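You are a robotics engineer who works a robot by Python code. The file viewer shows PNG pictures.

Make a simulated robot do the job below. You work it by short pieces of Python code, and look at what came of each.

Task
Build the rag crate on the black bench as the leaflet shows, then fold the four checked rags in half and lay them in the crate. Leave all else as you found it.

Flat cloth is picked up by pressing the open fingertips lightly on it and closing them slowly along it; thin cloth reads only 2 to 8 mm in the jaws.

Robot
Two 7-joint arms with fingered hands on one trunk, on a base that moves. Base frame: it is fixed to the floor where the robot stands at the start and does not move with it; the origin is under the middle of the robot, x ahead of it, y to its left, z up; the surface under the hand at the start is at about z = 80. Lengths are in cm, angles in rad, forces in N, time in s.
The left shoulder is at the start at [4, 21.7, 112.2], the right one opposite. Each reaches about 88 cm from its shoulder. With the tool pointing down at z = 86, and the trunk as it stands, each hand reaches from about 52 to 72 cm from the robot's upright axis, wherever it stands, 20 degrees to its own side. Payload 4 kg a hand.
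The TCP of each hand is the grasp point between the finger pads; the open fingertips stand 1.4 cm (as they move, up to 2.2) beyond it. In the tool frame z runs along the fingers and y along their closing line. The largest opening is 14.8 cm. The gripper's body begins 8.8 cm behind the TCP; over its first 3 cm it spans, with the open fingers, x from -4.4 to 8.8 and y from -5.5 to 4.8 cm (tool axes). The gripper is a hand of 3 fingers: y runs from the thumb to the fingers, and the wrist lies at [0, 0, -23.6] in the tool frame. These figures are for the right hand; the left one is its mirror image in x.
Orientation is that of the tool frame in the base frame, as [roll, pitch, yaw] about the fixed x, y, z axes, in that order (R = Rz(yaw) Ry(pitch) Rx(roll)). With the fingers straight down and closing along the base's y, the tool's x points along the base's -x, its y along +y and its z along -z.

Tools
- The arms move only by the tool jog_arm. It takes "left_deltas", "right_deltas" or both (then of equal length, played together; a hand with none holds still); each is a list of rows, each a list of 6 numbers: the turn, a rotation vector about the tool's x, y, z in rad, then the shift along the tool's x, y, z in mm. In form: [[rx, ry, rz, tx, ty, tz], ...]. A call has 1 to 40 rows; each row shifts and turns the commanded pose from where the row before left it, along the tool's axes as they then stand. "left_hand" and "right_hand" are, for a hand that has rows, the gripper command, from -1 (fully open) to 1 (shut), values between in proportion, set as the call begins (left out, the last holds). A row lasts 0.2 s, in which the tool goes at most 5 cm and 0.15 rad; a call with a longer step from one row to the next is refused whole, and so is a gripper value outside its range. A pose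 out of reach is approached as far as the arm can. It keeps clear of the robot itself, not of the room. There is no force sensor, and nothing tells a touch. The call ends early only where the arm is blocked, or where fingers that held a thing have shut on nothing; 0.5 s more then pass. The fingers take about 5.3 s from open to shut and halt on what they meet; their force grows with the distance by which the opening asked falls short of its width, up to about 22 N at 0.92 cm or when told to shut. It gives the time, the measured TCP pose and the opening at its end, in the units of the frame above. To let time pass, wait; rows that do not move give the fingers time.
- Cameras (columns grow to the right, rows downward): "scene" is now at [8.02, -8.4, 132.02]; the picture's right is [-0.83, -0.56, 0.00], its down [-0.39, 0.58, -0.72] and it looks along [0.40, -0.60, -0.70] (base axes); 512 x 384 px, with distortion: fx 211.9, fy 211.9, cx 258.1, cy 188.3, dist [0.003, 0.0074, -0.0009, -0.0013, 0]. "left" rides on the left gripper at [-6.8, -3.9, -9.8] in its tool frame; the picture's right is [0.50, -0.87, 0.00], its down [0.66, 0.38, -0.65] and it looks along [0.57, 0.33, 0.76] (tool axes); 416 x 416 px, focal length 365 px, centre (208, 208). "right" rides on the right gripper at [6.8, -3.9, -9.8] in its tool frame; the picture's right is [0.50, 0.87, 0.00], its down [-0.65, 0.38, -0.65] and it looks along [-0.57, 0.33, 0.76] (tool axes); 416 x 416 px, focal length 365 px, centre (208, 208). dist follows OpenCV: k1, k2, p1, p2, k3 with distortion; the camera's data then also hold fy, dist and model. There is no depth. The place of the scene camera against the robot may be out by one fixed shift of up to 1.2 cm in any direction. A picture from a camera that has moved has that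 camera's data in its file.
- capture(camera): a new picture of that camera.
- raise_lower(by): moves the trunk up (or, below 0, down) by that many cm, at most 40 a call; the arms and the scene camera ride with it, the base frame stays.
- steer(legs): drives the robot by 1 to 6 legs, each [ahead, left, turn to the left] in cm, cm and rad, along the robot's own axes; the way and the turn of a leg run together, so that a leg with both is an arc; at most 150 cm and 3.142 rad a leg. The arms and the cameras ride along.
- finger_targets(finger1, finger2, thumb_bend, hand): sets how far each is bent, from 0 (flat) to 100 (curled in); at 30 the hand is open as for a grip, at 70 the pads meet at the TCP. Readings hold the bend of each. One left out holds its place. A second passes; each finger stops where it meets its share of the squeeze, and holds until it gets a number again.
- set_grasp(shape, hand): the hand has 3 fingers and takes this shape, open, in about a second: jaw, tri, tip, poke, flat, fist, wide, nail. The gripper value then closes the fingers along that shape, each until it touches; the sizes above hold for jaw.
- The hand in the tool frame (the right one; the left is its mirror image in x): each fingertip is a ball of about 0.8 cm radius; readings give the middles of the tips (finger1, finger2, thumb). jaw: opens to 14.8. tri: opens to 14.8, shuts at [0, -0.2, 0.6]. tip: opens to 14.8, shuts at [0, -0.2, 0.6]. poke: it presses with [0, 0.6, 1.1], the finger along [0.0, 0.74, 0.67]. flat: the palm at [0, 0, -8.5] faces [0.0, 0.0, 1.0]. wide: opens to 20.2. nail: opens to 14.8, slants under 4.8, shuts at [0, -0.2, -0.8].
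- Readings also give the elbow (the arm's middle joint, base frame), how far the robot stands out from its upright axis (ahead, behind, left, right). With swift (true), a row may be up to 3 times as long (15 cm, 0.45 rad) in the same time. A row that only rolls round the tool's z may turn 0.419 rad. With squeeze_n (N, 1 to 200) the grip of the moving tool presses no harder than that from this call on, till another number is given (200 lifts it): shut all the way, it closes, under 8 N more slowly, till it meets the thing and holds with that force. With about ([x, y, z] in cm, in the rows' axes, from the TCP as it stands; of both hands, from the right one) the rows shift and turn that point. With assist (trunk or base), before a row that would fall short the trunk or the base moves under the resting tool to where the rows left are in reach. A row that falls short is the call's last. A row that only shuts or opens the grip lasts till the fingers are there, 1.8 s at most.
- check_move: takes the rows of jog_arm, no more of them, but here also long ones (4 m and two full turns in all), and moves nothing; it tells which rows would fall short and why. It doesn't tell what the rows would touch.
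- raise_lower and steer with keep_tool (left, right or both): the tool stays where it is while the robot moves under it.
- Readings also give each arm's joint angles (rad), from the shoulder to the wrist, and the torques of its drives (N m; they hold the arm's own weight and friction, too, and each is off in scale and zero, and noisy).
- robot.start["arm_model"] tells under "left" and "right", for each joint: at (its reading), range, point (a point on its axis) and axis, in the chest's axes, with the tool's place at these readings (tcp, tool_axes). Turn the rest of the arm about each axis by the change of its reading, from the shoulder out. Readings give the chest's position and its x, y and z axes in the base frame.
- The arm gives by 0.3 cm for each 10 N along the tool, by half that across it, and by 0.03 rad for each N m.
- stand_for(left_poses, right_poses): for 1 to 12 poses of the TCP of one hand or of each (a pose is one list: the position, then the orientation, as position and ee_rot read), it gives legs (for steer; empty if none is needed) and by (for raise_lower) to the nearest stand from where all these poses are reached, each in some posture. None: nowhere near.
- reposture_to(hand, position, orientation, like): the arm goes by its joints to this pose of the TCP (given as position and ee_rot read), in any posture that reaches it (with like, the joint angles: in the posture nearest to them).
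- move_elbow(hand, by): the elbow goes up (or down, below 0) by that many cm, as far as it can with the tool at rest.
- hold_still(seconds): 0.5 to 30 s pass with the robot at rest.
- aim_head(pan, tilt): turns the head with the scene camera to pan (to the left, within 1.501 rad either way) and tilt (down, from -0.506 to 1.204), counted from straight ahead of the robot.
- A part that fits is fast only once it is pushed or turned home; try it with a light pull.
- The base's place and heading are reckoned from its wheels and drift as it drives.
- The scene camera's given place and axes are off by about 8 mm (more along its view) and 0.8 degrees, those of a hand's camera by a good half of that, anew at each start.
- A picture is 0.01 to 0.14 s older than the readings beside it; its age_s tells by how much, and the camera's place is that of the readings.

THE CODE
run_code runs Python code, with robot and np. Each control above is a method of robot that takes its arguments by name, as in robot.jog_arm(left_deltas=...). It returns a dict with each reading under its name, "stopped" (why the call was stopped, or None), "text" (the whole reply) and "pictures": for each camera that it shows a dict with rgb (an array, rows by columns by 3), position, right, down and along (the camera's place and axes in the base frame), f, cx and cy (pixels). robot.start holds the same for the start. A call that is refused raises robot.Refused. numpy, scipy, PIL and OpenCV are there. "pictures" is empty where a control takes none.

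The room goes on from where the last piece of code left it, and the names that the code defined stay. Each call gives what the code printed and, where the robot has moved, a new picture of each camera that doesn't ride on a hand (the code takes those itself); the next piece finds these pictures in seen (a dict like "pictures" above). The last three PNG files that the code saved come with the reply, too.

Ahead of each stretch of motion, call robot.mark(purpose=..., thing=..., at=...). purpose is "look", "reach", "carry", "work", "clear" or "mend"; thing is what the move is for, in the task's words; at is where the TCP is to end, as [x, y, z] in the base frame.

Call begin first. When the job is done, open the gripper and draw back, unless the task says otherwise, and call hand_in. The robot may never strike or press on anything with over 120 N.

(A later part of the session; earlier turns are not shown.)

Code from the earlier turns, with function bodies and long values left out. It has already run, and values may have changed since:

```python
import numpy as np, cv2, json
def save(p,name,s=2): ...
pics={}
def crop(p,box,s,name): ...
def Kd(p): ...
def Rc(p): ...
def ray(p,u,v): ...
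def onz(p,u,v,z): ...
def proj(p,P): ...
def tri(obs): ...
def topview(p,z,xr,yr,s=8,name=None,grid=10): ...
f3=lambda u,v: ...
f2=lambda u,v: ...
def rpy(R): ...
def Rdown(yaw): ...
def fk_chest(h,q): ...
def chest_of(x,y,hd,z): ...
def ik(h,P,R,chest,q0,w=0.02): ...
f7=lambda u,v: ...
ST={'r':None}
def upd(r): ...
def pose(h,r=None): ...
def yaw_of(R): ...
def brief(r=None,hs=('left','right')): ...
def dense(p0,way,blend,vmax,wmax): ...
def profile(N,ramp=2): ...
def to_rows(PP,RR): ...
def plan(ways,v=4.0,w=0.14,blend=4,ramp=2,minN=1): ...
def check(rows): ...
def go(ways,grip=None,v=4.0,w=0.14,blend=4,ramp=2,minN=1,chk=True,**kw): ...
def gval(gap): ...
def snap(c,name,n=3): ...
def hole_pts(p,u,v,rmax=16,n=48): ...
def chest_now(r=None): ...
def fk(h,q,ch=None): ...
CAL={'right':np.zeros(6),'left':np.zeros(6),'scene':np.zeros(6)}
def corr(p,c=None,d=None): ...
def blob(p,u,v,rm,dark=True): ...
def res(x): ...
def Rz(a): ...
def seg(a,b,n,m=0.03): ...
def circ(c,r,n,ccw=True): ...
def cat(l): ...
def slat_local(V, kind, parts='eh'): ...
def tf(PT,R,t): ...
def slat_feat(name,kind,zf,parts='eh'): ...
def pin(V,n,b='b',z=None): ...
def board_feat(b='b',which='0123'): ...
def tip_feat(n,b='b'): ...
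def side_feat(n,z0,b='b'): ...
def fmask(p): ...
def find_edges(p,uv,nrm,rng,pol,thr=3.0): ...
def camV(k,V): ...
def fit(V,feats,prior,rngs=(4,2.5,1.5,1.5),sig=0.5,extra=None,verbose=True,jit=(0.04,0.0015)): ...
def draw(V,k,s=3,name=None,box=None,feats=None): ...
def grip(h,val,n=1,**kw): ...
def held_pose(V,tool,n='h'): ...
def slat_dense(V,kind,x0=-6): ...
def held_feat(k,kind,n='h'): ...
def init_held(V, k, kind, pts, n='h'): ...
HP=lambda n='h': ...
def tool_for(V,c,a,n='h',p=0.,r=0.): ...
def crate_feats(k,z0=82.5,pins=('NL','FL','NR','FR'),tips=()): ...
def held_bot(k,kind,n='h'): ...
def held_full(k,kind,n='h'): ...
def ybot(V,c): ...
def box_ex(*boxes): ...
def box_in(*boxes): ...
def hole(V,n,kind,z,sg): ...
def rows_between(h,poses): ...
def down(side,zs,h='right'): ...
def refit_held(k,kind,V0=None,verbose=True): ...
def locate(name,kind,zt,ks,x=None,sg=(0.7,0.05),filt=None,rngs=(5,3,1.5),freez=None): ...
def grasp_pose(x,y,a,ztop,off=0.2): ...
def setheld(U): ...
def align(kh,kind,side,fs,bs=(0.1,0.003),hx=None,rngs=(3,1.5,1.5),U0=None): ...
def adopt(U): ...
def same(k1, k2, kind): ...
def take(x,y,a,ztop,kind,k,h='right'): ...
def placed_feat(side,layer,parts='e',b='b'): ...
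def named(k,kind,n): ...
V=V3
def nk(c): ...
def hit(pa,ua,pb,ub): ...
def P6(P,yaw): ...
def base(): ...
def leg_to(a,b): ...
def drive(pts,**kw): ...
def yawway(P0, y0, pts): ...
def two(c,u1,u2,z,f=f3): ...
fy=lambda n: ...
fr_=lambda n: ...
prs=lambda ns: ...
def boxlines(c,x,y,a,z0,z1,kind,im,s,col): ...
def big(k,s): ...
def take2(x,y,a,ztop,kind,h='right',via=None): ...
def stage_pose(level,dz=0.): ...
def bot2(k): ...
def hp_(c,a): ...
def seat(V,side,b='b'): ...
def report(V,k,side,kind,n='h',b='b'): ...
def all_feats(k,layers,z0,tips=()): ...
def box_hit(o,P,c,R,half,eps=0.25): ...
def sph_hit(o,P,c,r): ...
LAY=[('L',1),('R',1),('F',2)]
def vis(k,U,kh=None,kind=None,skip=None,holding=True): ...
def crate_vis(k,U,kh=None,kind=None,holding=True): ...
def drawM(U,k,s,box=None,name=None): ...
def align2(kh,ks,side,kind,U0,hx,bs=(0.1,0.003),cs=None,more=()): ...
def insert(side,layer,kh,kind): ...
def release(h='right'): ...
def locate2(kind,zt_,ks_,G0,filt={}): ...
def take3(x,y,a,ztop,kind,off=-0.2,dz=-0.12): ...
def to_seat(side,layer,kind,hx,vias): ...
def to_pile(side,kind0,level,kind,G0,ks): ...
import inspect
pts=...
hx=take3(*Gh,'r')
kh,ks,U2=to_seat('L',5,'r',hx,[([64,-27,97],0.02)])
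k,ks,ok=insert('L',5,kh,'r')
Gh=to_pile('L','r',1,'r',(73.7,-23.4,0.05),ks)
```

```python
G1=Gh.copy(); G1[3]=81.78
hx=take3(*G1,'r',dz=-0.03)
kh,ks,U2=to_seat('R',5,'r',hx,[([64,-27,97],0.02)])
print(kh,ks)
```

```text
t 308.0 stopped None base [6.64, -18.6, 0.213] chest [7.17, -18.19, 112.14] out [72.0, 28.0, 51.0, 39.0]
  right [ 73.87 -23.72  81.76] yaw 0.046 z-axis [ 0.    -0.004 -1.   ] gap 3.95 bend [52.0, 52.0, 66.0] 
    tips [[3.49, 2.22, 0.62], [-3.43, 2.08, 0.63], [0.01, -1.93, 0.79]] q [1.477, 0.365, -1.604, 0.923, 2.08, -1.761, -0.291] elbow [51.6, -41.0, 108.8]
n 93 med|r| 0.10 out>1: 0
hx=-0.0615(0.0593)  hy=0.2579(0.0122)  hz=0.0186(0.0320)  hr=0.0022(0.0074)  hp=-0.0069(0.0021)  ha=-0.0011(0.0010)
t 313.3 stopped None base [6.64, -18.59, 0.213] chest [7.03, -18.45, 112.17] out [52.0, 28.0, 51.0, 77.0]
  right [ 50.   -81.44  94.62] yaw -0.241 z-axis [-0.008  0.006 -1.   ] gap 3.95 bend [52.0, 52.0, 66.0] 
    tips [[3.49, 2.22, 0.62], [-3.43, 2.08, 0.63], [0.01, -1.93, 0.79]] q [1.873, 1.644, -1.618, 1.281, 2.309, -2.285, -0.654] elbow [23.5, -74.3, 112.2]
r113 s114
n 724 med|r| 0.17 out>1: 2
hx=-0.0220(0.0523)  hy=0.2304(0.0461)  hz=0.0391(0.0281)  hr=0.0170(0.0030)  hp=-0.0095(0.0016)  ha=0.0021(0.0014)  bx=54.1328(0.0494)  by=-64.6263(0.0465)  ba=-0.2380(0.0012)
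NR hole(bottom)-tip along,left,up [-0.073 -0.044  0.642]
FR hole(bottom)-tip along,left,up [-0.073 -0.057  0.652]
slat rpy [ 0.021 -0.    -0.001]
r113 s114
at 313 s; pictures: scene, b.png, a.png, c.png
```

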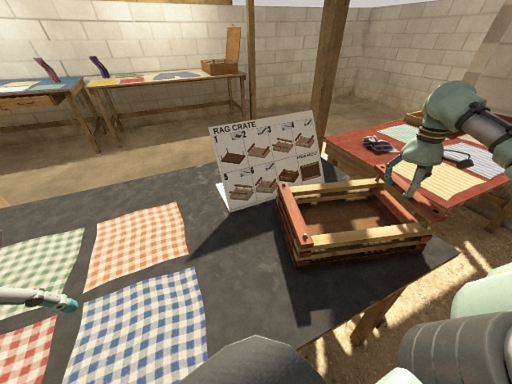

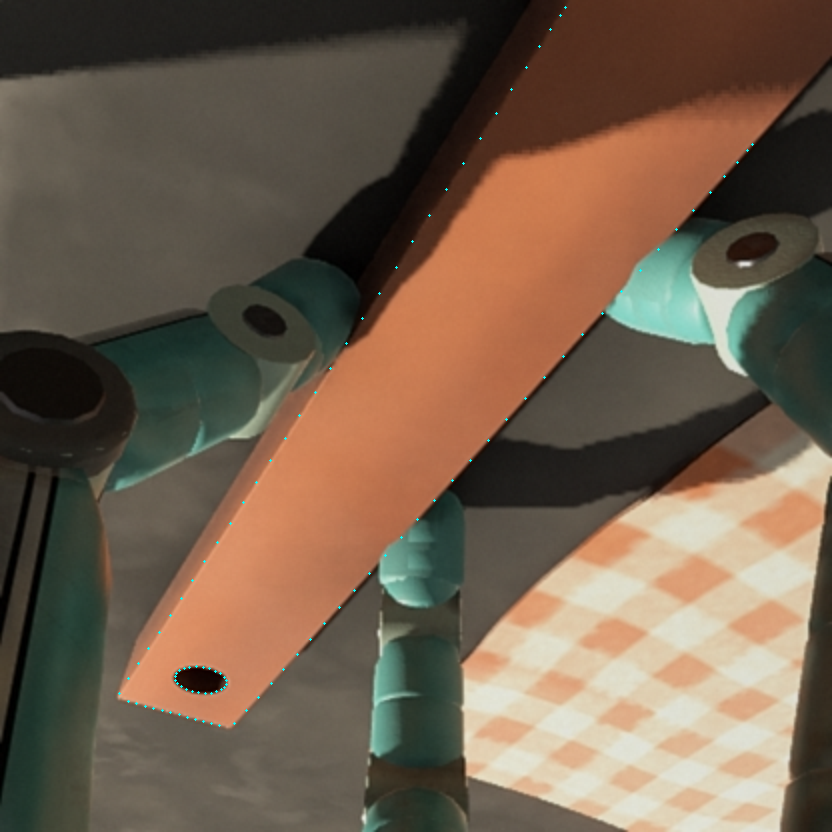

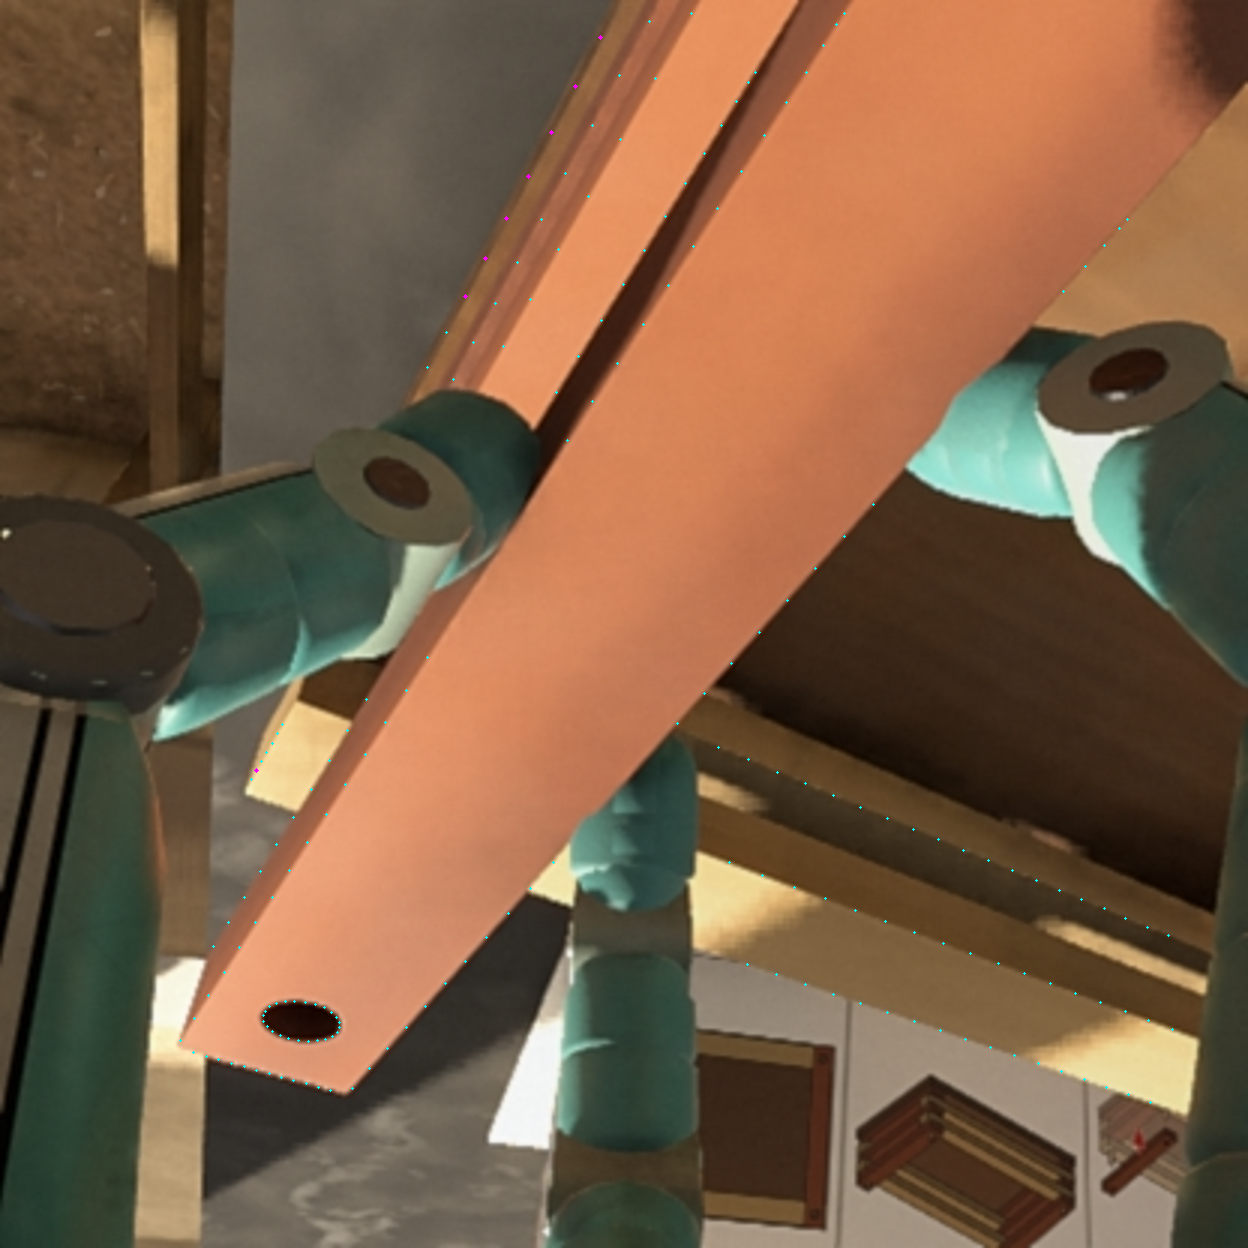

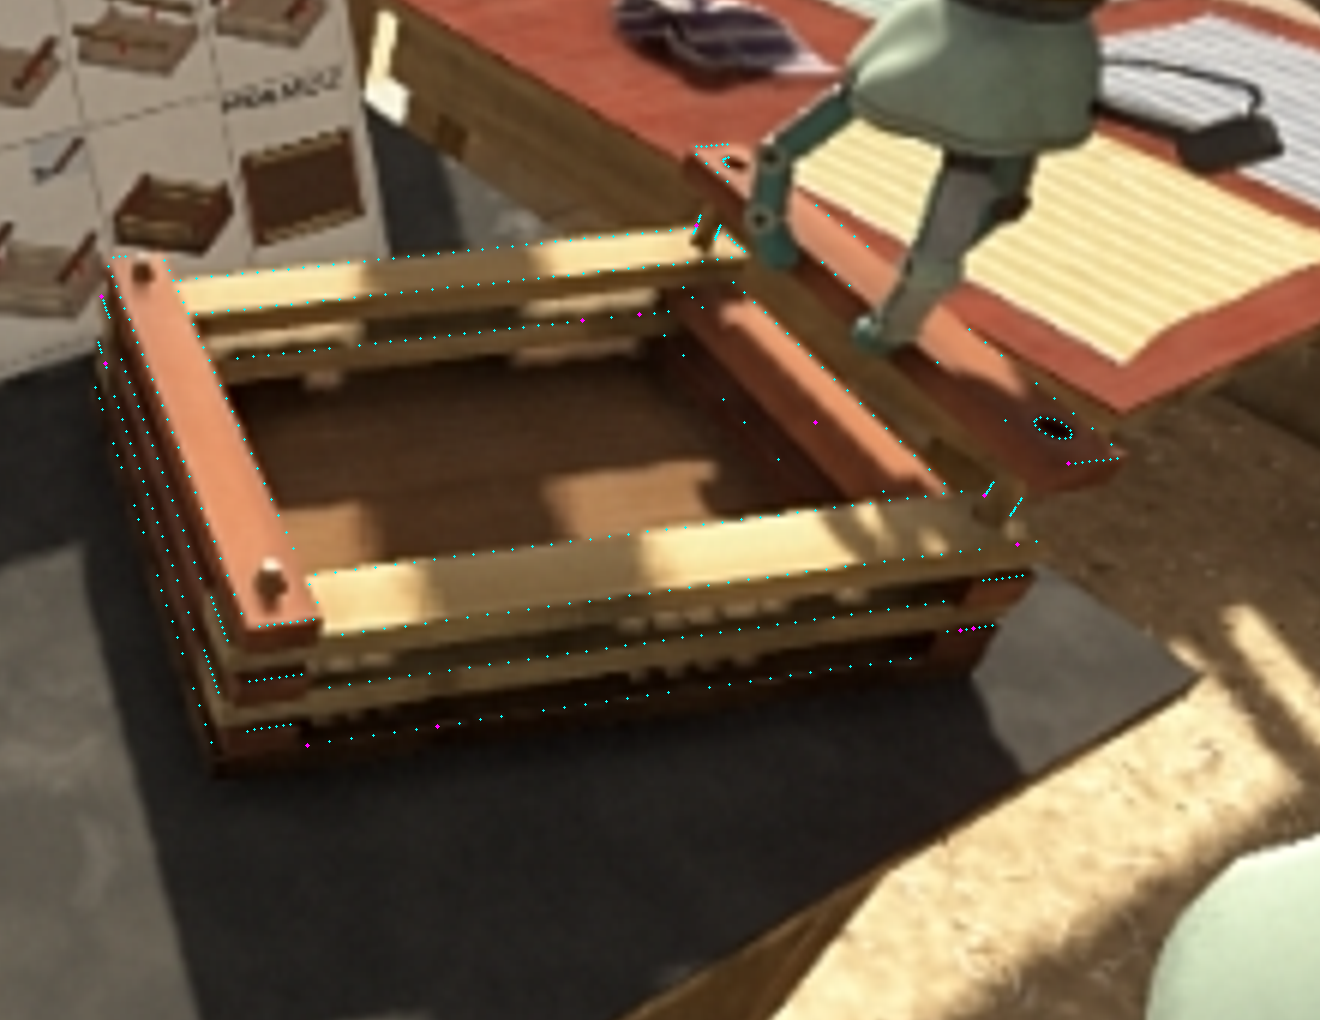

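```python
adopt(U2); k,ks,ok=insert('R',5,kh,'r'); assert ok
LAY.append(('R',5))
P,R=pose('right')
robot.mark(purpose="clear", thing="red slat", at=[float(P[0]),float(P[1]),float(P[2])+7])
release()
ks=nk('scene')
topview(corr(pics[ks]),80.1,(20,100),(-40,55),s=12,name='b.png',grid=10)
```

```text
t 315.2 stopped None base [6.64, -18.59, 0.213] chest [7.03, -18.44, 112.17] out [52.0, 28.0, 51.0, 77.0]
  right [ 50.11 -81.34  92.46] yaw -0.241 z-axis [-0.009 -0.016 -1.   ] gap 4.09 bend [52.0, 52.0, 65.0] 
    tips [[3.51, 2.26, 0.55], [-3.52, 2.3, 0.63], [0.02, -2.01, 0.73]] q [1.836, 1.656, -1.66, 1.316, 2.239, -2.162, -0.707] elbow [23.1, -74.4, 112.0]
change in hand [ 0.022 -0.04  -0.031 -0.003  0.001 -0.001]
[5.53, -5.83, 8.48, 1.9, -0.33, -0.22, -0.07] [5.66, -7.06, 8.21, 2.41, 0.01, -0.19, -0.04]
t 316.2 stopped None base [6.64, -18.59, 0.213] chest [7.02, -18.44, 112.17] out [52.0, 28.0, 51.0, 77.0]
  right [ 50.05 -81.38  90.97] yaw -0.241 z-axis [-0.019 -0.011 -1.   ] gap 3.95 bend [52.0, 52.0, 65.0] 
    tips [[3.53, 2.25, 0.41], [-3.52, 2.3, 0.63], [-0.01, -1.9, 0.57]] q [1.81, 1.656, -1.688, 1.307, 2.22, -2.094, -0.749] elbow [23.1, -74.4, 111.9]
change in hand [-0.028  0.028  0.114 -0.017  0.004 -0.001]
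[5.46, -5.13, 7.66, 1.48, -0.49, -0.16, -0.07]
at 317 s; pictures: scene, a.png, c.png, b.png
```

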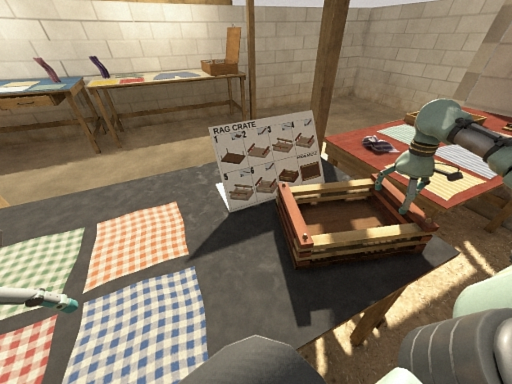

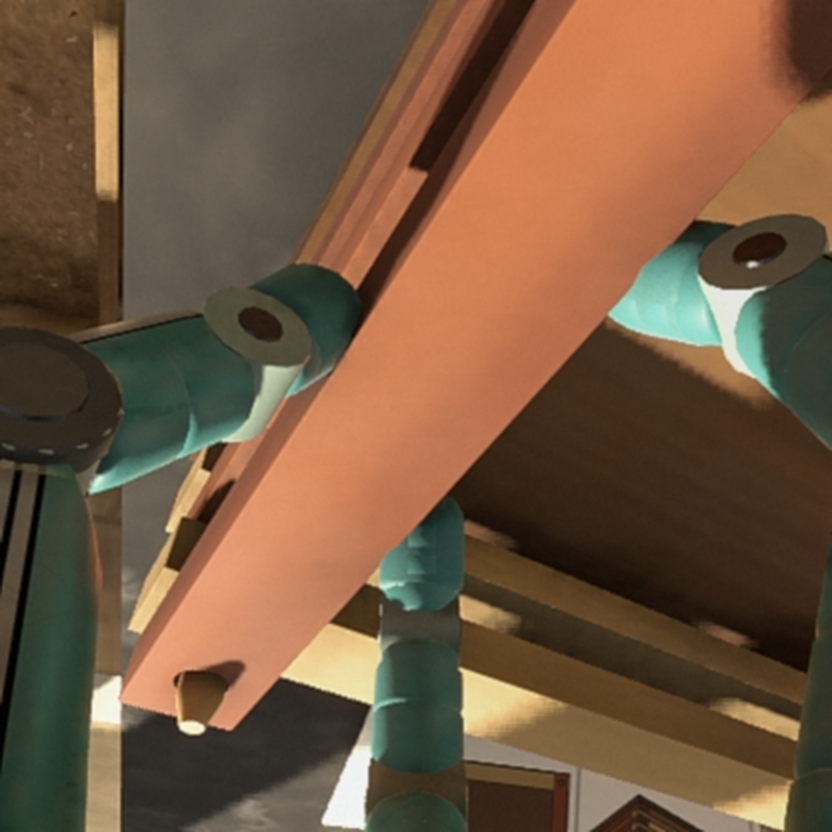

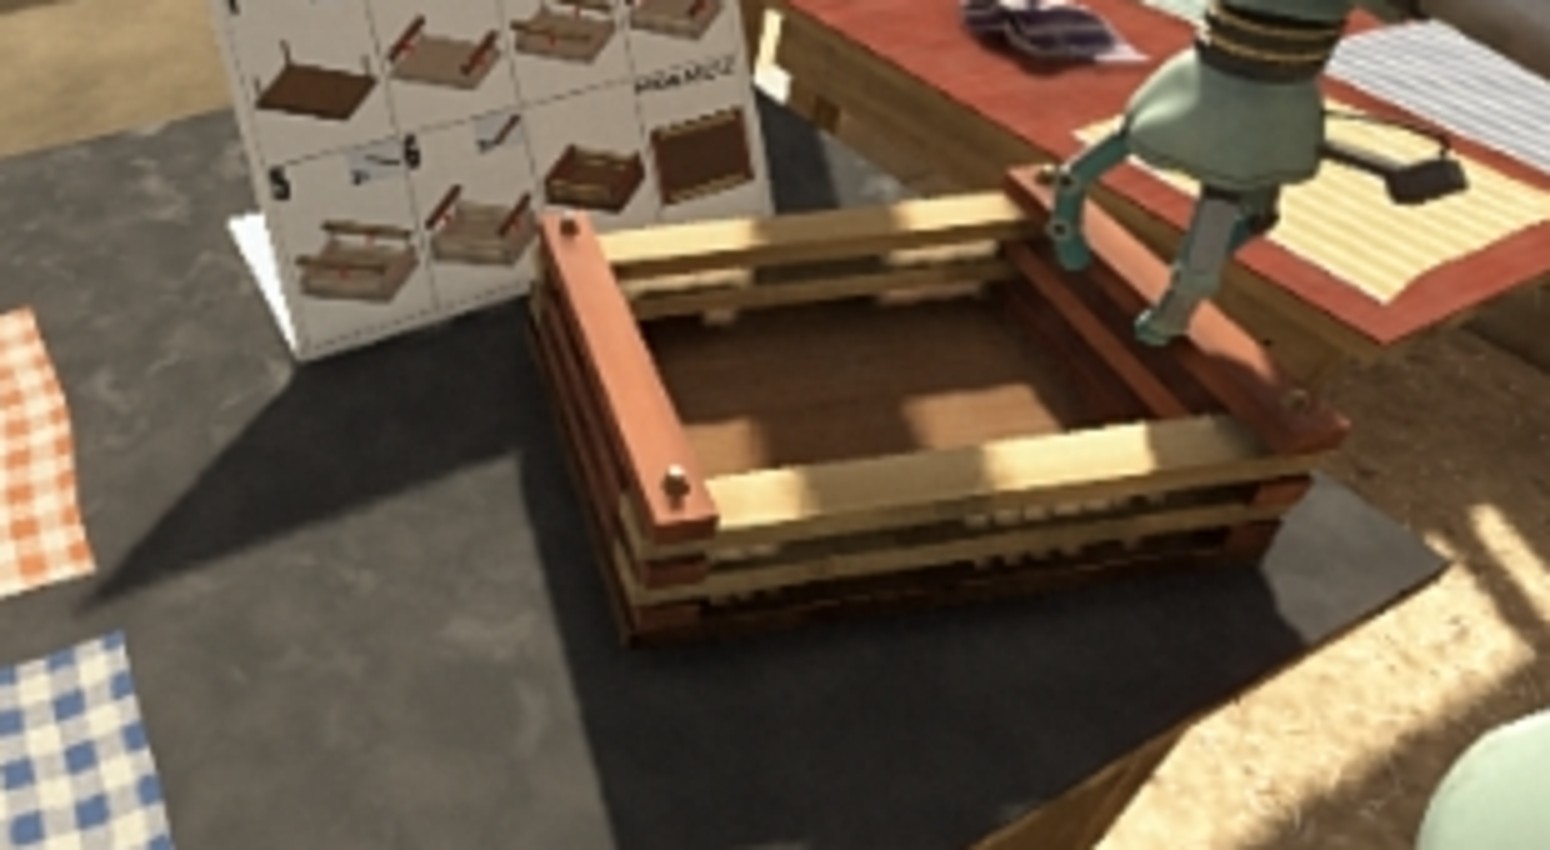

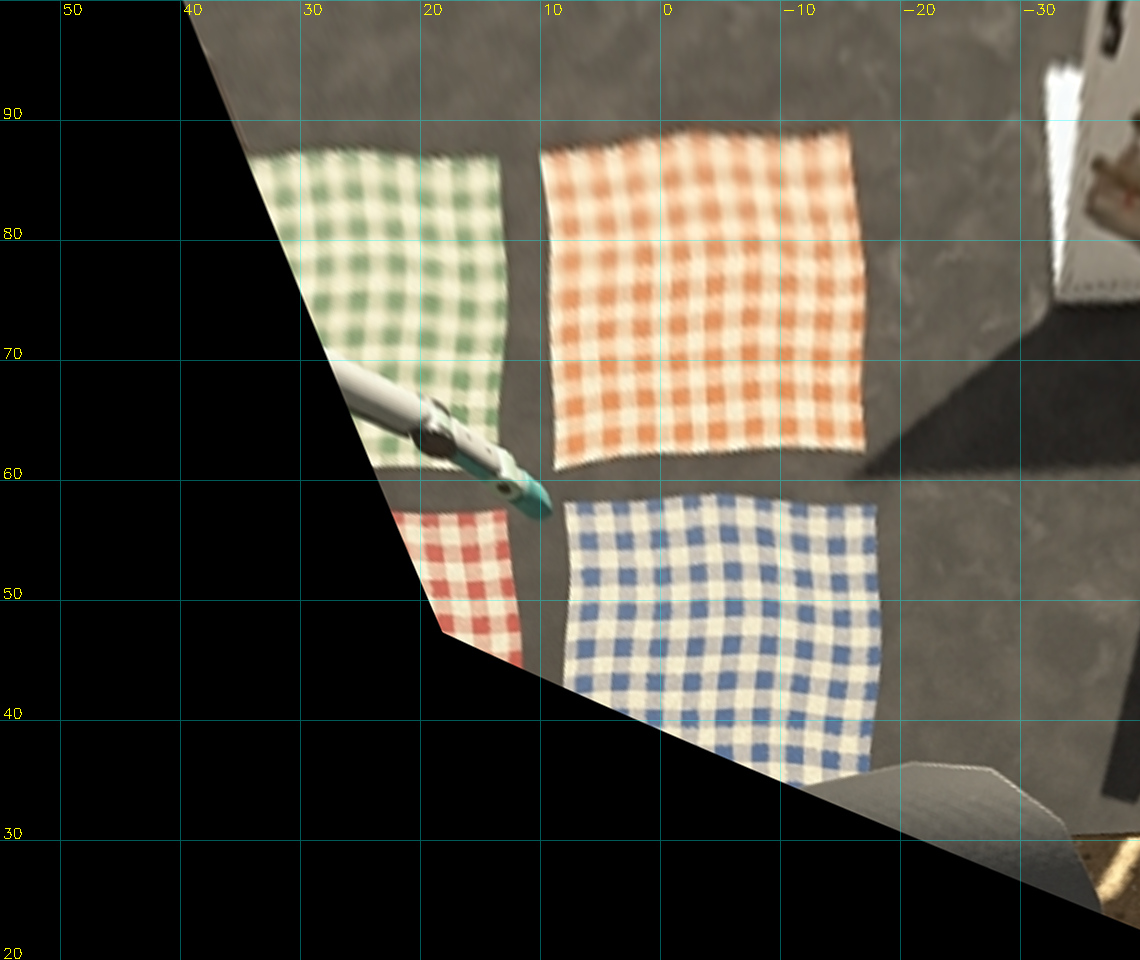

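```python
print(LAY); print(pose('right')[0],pose('left')[0],base())
print(list(pics.keys())[-14:])
print(ST.keys())
print(ST['text'] if 'text' in ST else '')
print(CAL)
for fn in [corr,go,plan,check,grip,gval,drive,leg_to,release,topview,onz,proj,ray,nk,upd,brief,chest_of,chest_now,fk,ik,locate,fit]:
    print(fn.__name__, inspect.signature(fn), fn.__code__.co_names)
```

```text
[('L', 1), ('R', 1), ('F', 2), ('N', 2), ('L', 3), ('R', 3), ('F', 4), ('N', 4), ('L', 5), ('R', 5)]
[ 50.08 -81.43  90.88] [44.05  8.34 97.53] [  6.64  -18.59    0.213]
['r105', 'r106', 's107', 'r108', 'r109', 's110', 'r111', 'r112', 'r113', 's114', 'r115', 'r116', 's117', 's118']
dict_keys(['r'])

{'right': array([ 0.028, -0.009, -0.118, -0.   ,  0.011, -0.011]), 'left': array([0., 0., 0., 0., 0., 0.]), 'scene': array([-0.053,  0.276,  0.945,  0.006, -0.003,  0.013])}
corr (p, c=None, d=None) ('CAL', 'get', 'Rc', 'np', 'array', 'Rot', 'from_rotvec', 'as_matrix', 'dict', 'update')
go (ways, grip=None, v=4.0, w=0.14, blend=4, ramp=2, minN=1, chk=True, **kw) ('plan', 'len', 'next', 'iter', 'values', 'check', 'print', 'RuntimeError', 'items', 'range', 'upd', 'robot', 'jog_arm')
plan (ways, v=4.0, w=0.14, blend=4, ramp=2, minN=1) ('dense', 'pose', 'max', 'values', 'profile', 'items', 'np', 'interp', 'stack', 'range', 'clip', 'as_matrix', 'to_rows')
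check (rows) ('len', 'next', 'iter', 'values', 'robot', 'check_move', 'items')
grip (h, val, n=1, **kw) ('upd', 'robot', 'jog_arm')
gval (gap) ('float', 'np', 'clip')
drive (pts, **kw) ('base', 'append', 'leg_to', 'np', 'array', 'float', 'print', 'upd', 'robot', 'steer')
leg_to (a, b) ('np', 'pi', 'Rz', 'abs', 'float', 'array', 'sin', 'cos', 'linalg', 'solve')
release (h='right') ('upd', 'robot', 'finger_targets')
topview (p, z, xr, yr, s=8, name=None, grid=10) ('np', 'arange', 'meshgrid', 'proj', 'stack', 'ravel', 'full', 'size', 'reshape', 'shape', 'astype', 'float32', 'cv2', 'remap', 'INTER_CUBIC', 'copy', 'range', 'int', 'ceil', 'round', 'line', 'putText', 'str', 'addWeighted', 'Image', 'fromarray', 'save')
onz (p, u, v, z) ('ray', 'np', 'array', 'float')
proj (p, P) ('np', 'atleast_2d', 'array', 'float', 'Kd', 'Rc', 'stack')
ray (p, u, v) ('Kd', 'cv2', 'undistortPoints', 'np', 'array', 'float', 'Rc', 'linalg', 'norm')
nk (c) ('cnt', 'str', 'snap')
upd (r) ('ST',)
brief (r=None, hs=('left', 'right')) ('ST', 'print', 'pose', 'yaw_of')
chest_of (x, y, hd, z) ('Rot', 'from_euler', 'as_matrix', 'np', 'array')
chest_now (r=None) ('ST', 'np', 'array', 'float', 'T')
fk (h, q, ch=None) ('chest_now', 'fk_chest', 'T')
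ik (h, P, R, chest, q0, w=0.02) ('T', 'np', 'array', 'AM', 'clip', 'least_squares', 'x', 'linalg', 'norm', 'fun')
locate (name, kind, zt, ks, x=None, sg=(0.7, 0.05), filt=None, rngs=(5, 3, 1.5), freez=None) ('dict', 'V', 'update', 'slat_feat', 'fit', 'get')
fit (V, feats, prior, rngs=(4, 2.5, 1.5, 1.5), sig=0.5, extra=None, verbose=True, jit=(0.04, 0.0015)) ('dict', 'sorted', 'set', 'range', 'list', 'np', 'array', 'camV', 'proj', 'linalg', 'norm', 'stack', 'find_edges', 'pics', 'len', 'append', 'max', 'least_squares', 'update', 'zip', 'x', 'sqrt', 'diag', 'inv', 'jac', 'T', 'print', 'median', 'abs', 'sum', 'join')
at 317 s; pictures: none, as the robot has not moved
```

```python
kA=nk('scene')
robot.mark(purpose="look", thing="checked rags", at=[50.1,-81.4,90.9])
upd(robot.aim_head(pan=-0.15,tilt=0.9))
kB=nk('scene'); kL=nk('left')
print(kA,kB,kL)
print(ST['r']['text'])
save(pics[kB],'a.png',3); save(pics[kL],'c.png',2)
topview(corr(pics[kB]),80.1,(20,100),(-40,55),s=12,name='b.png',grid=10)
```

```text
s119 s120 l121
time: 318.4
left_position: [44.04, 8.34, 97.53]
left_ee_rot: [3.14, 0.0, -2.923]
left_finger_gap: 14.8
left_shape: jaw
left_bend: [30.0, 30.0, 30.0]
left_fingertips: [[-7.05, 4.08, 0.59], [7.1, 4.1, 0.58], [0.07, -8.18, 0.56]]
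left_joint angles: [1.925, 0.737, -1.733, 2.054, -1.888, 1.841, -0.864]
left_joint torques: [13.05, -4.65, 3.44, -0.66, -0.16, -0.17, -0.03]
left_elbow: [27.8, 31.4, 121.9]
right_position: [50.02, -81.39, 90.89]
right_ee_rot: [-3.126, -0.014, 2.901]
right_finger_gap: 7.8
right_shape: fingers
right_bend: [39.0, 39.0, 52.0]
right_fingertips: [[5.61, 3.34, 0.6], [-5.62, 3.26, 0.61], [0.01, -4.13, 0.57]]
right_joint angles: [1.808, 1.656, -1.689, 1.309, 2.217, -2.089, -0.752]
right_joint torques: [5.79, -5.79, 7.88, 1.6, -0.09, -0.14, -0.05]
right_elbow: [23.1, -74.4, 111.9]
trunk travel left (down, up): [-29.3, 21.3]
robot x, y, heading: [6.64, -18.59, 0.213]
stands out: [52.0, 28.0, 51.0, 78.0]
chest position: [7.02, -18.44, 112.17]
chest axes: [[0.9764, 0.2161, -0.0032], [-0.2161, 0.9764, 0.0016], [0.0034, -0.0009, 1.0]]
head pan, tilt: [-0.15, 0.901]
at 318 s; pictures: scene, a.png, c.png, b.png
```

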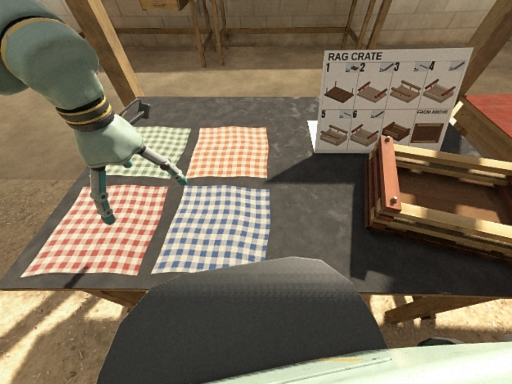

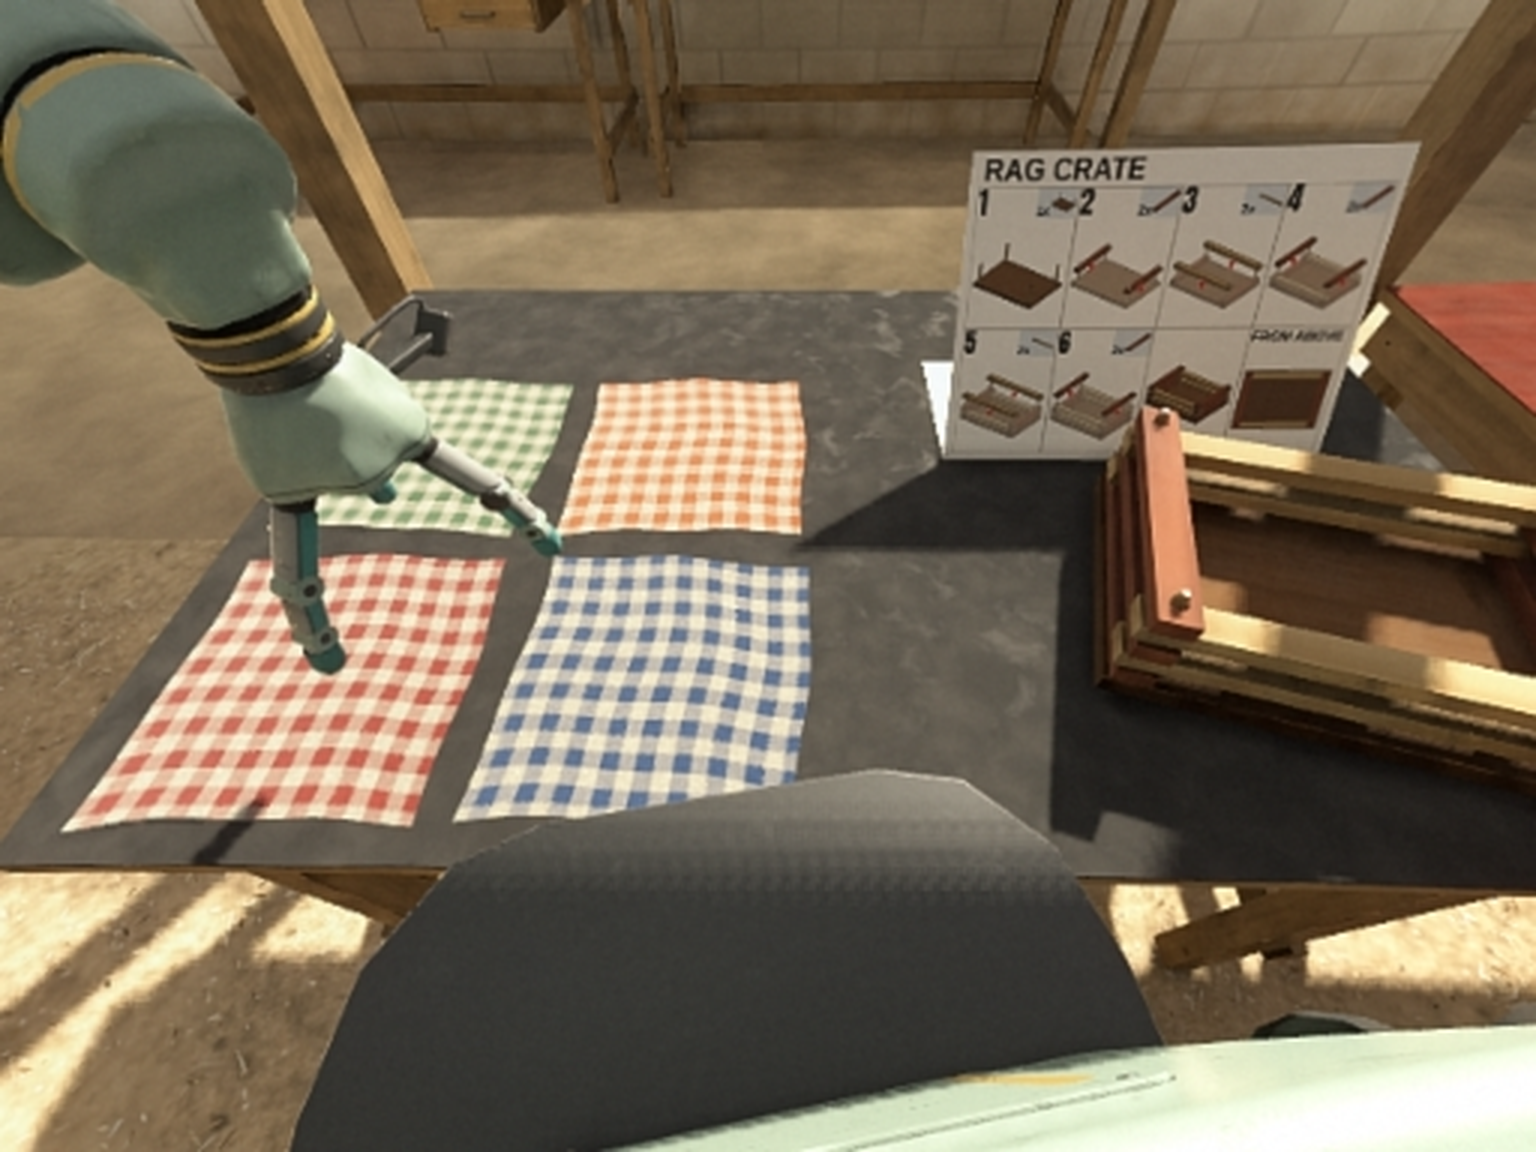

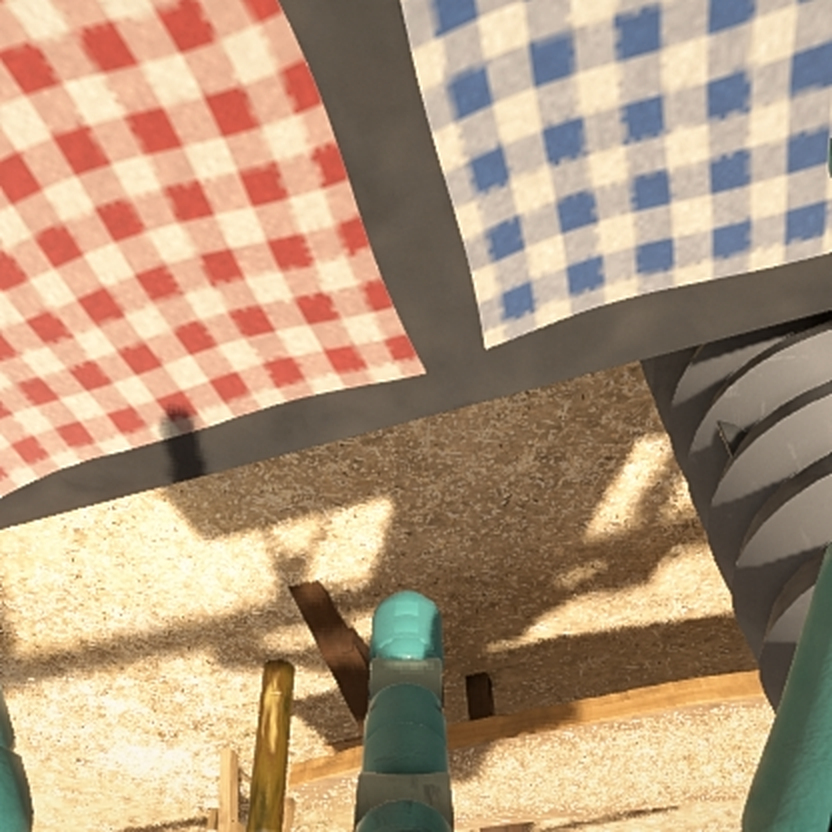

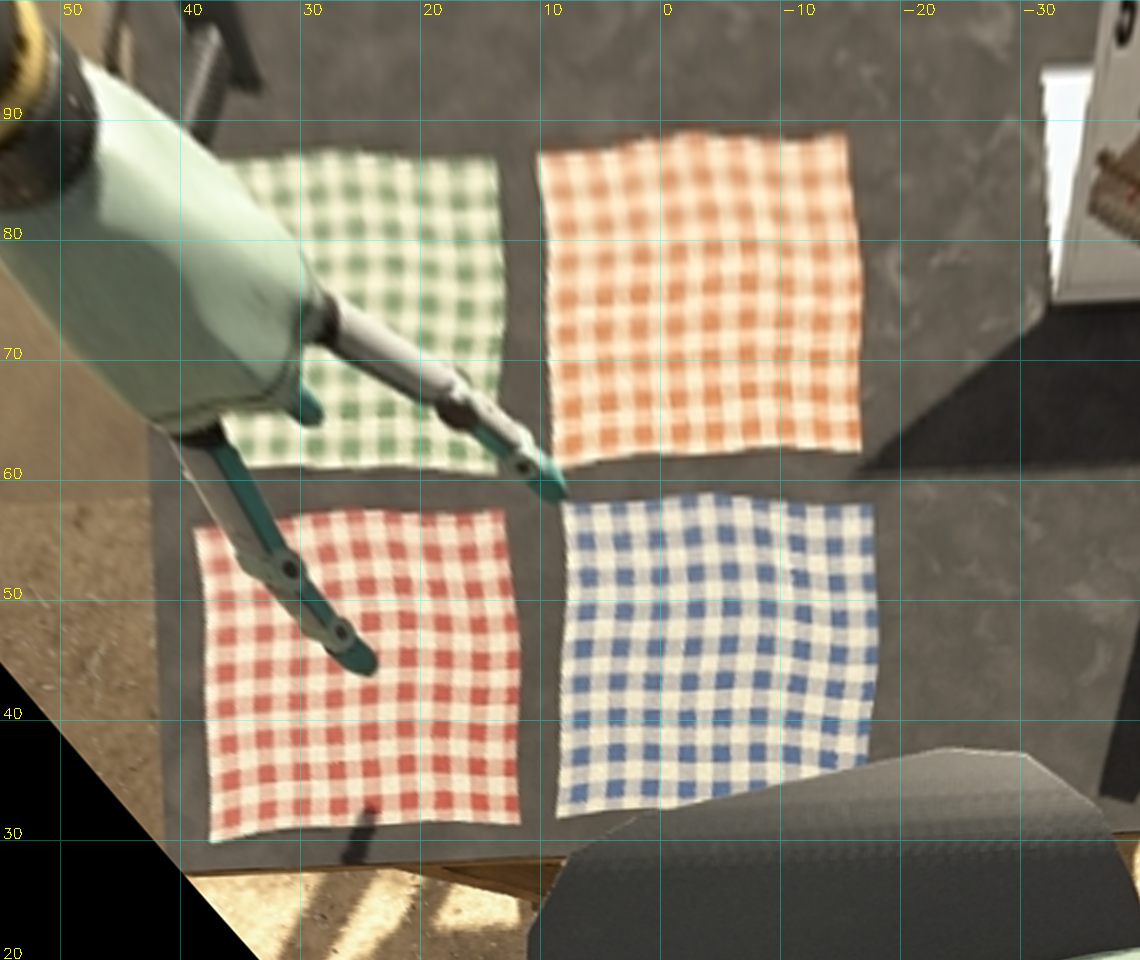

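```python
import cv2
from scipy.optimize import least_squares
from scipy.spatial.transform import Rotation as Rot
from PIL import Image
def tv(p,z,xr,yr,s):
    xs=np.arange(xr[1],xr[0],-1/s); ys=np.arange(yr[1],yr[0],-1/s)
    Y,X=np.meshgrid(ys,xs)
    uv=proj(p,np.stack([X.ravel(),Y.ravel(),np.full(X.size,z)],1))
    uv=np.array(uv[0] if isinstance(uv,tuple) else uv)[:,:2].reshape(X.shape+(2,)).astype(np.float32)
    return cv2.remap(np.ascontiguousarray(p['rgb']),uv[...,0],uv[...,1],cv2.INTER_CUBIC),uv,X,Y
print(type(proj(corr(pics[kB]),[[50,0,80]])), proj(corr(pics[kB]),[[50,0,80]]))
im,_,_,_=tv(pics[kL],80.2,(26,48),(-6,28),40)
Image.fromarray(im).save('a.png')
im,_,_,_=tv(corr(pics['r111']) ,80.2,(68,92),(-22,0),40)
Image.fromarray(im).save('b.png')
print(pics['r111']['position'],pics['r112']['position'])
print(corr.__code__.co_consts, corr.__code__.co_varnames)
```

```text
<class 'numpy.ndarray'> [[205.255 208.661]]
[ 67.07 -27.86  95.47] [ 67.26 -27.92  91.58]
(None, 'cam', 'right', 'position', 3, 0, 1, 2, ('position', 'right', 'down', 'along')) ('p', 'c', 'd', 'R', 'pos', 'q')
at 318 s; pictures: a.png, b.png
```

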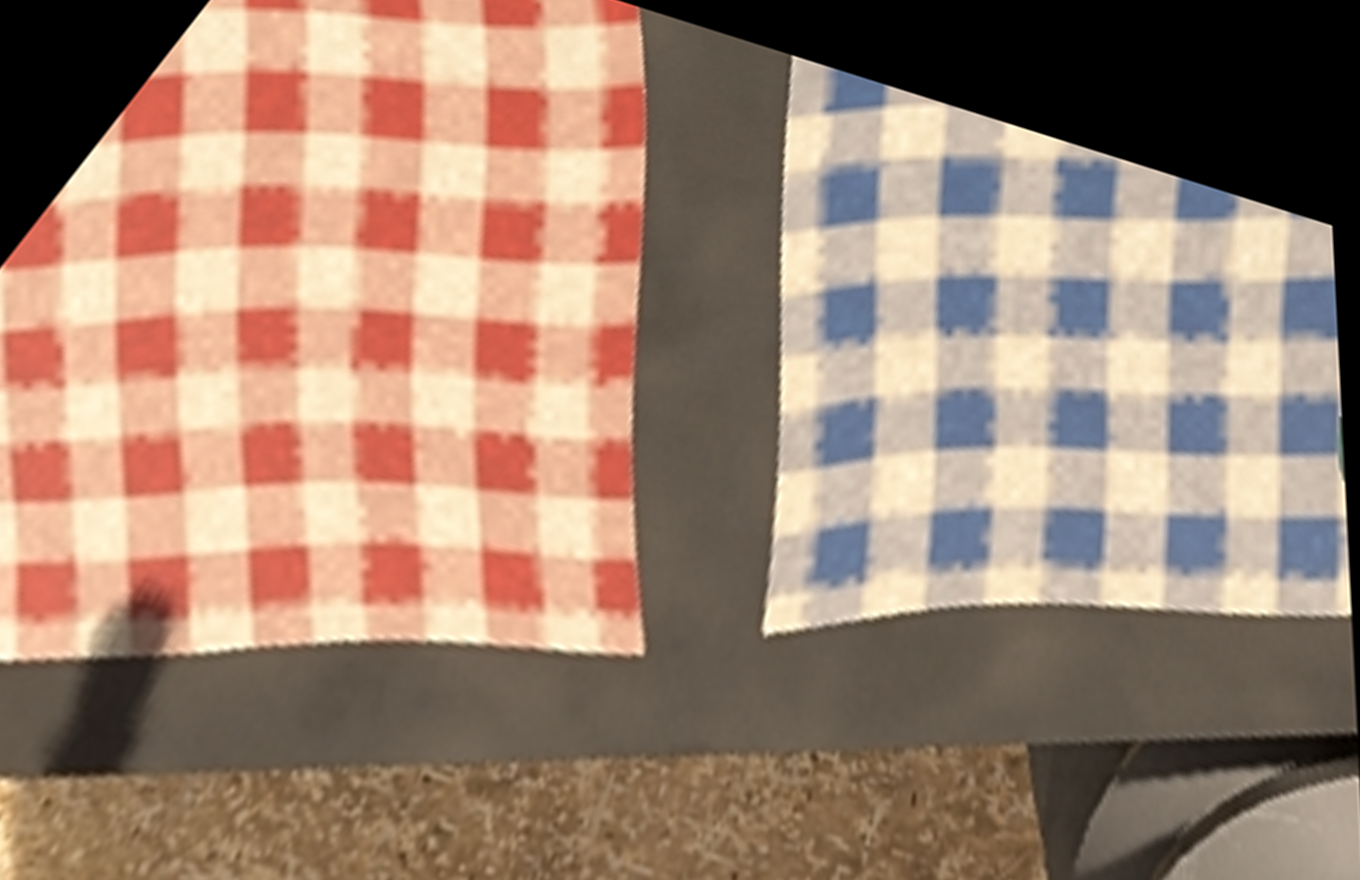

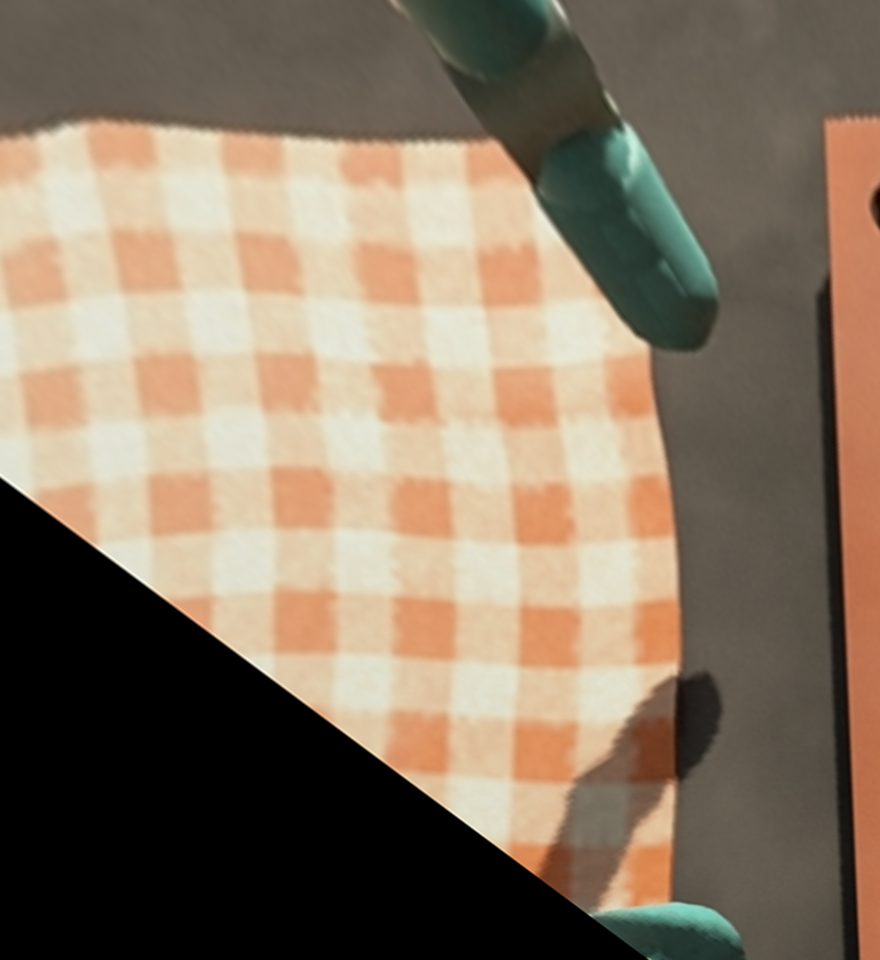

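```python
im=np.hstack([cv2.resize(np.ascontiguousarray(pics[k]['rgb']),None,fx=2,fy=2,interpolation=cv2.INTER_CUBIC) for k in ('r99',kL)])
im=(255*(im/255.)**0.6).astype(np.uint8)
bx,by,hd=base()
for i,k in enumerate(('r99',kL)):
    p=corr(pics[k])
    for rad,col in ((15,(255,0,0)),(18,(0,255,0)),(21,(0,0,255))):
        for z in (60,70,80):
            th=np.linspace(-1.6,1.6,60)+hd
            Pp=np.stack([bx+rad*np.cos(th),by+rad*np.sin(th),np.full(60,z)],1)
            uv=proj(p,Pp)
            for (u,v),pp in zip(uv,Pp):
                if 0<=u<416 and 0<=v<416 and (pp-np.array(p['position']))@np.array(p['along'])>0: cv2.circle(im,(int(2*u+832*i),int(2*v)),2 if z==80 else 1,col,-1)
Image.fromarray(im).save('a.png')
```

```text
at 318 s; pictures: a.png
```

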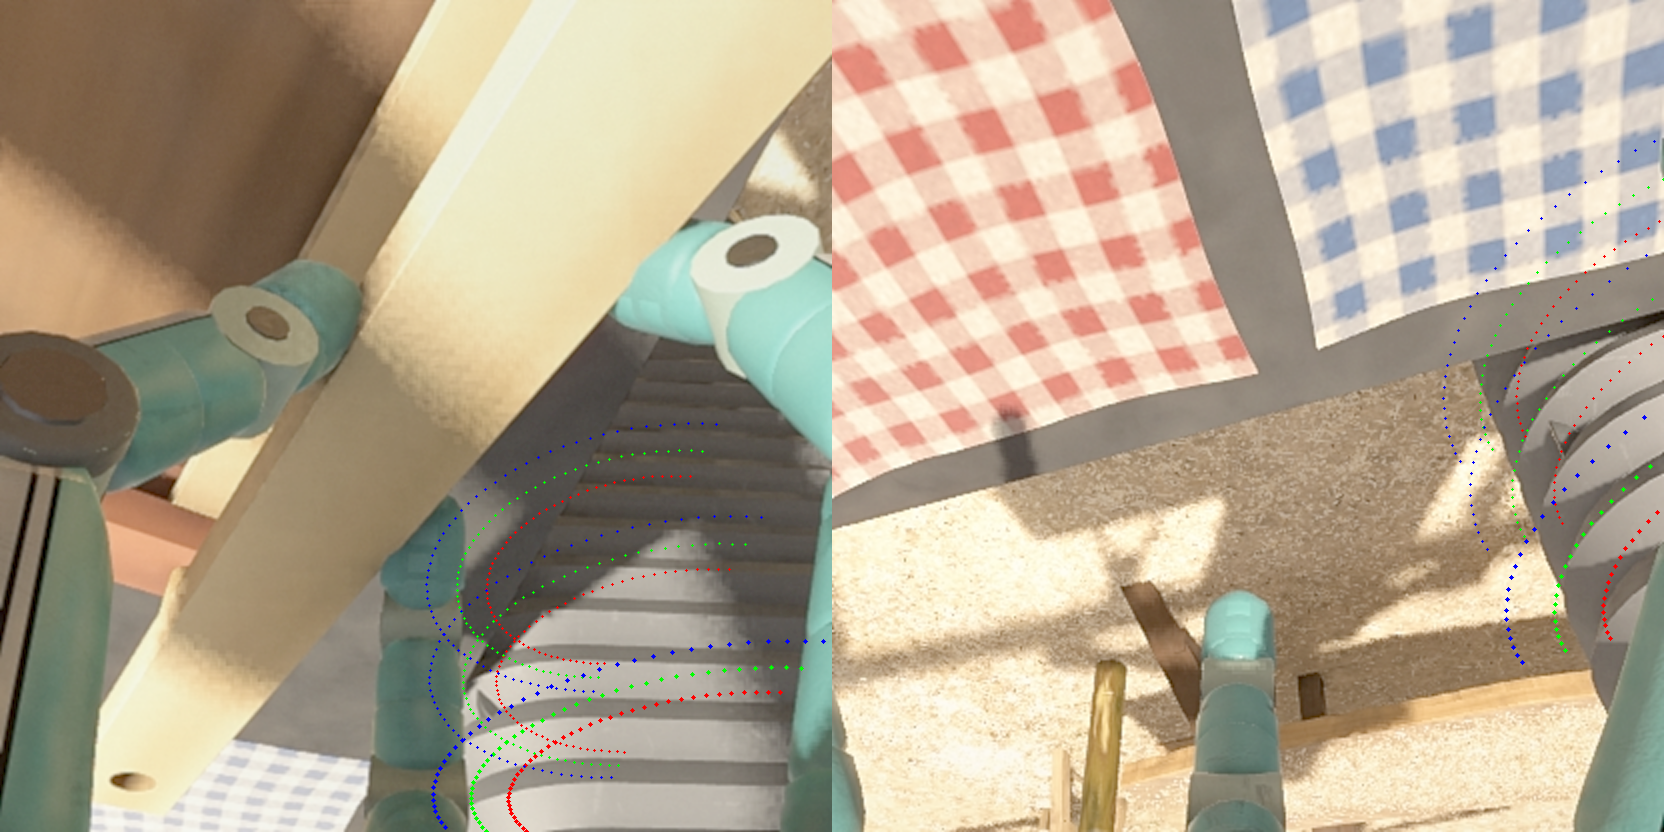

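```python
def g32(im): return cv2.cvtColor(im,cv2.COLOR_RGB2GRAY).astype(np.float32)
def match_patch(pa,pb,x,y,z,h=2.5,m=1.0,s=10):
    A,uvA,_,_=tv(pa,z,(x-h,x+h),(y-h,y+h),s); B,uvB,_,_=tv(pb,z,(x-h-m,x+h+m),(y-h-m,y+h+m),s)
    for uv,p in ((uvA,pa),(uvB,pb)):
        H,W=p['rgb'].shape[:2]
        if uv[...,0].min()<1 or uv[...,1].min()<1 or uv[...,0].max()>W-2 or uv[...,1].max()>H-2: return None
    r=cv2.matchTemplate(g32(B),g32(A),cv2.TM_CCOEFF_NORMED)
    i,j=np.unravel_index(r.argmax(),r.shape)
    if min(i,j)==0 or i==r.shape[0]-1 or j==r.shape[1]-1: return None
    di=0.5*(r[i-1,j]-r[i+1,j])/(r[i-1,j]-2*r[i,j]+r[i+1,j]); dj=0.5*(r[i,j-1]-r[i,j+1])/(r[i,j-1]-2*r[i,j]+r[i,j+1])
    return np.array([x+m-(i+di)/s,y+m-(j+dj)/s,z]),r[i,j]
def calib(pa,kb,cam,pts,d0,sig=(0.5,0.012),thr=0.8):
    pb=corr(pics[kb],cam,d0); W=[];U=[]
    for x,y,z in pts:
        r=match_patch(pa,pb,x,y,z)
        if r is not None and r[1]>thr: W.append([x,y,z]);U.append(proj(pb,[r[0]])[0])
    W=np.array(W);U=np.array(U)
    f=lambda d: np.r_[((proj(corr(pics[kb],cam,d),W)-U)/0.3).ravel(),(d[:3]-d0[:3])/sig[0],(d[3:]-d0[3:])/sig[1]]
    r=least_squares(f,d0,loss='soft_l1')
    print(cam,len(W),'before',np.median(np.abs(f(d0)[:-6]))*0.3,'after',np.median(np.abs(r.fun[:-6]))*0.3,r.x.round(4))
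    return r.x
CAL_A=CAL['scene'].copy()
pa=corr(pics[kA],'scene',CAL_A)
pts=[(x,y,80.2) for x in np.arange(38,88,4.) for y in np.arange(-17,26,4.)]
pts+=[(*pin(V,n)[:2],90.9) for n in ('NL','FL')]*4
CAL_B=calib(pa,kB,'scene',pts,CAL_A)
CAL['scene']=CAL_B
pb=corr(pics[kB])
CAL['left']=calib(pb,kL,'left',[(x,y,80.2) for x in np.arange(33,48,1.5) for y in np.arange(-6,32,1.5)],np.zeros(6),sig=(0.3,0.008))
topview(pb,80.2,(26,64),(-24,14),s=28,name='a.png',grid=5)
print(gval(5.4),gval(0))
```

```text
Traceback (most recent call last):
  File "code88", line 23, in <module>
    pa=corr(pics[kA],'scene',CAL_A)
  File "code14", line 5, in corr
    R=Rc(p); pos=np.array(p['position'])+R@c[:3]; R=R@Rot.from_rotvec(c[3:]).as_matrix()
                                         ~^~~~~~
numpy._core._exceptions._UFuncNoLoopError: ufunc 'matmul' did not contain a loop with signature matching types (dtype('float64'), dtype('<U3')) -> None
at 318 s; pictures: none, as the robot has not moved
```

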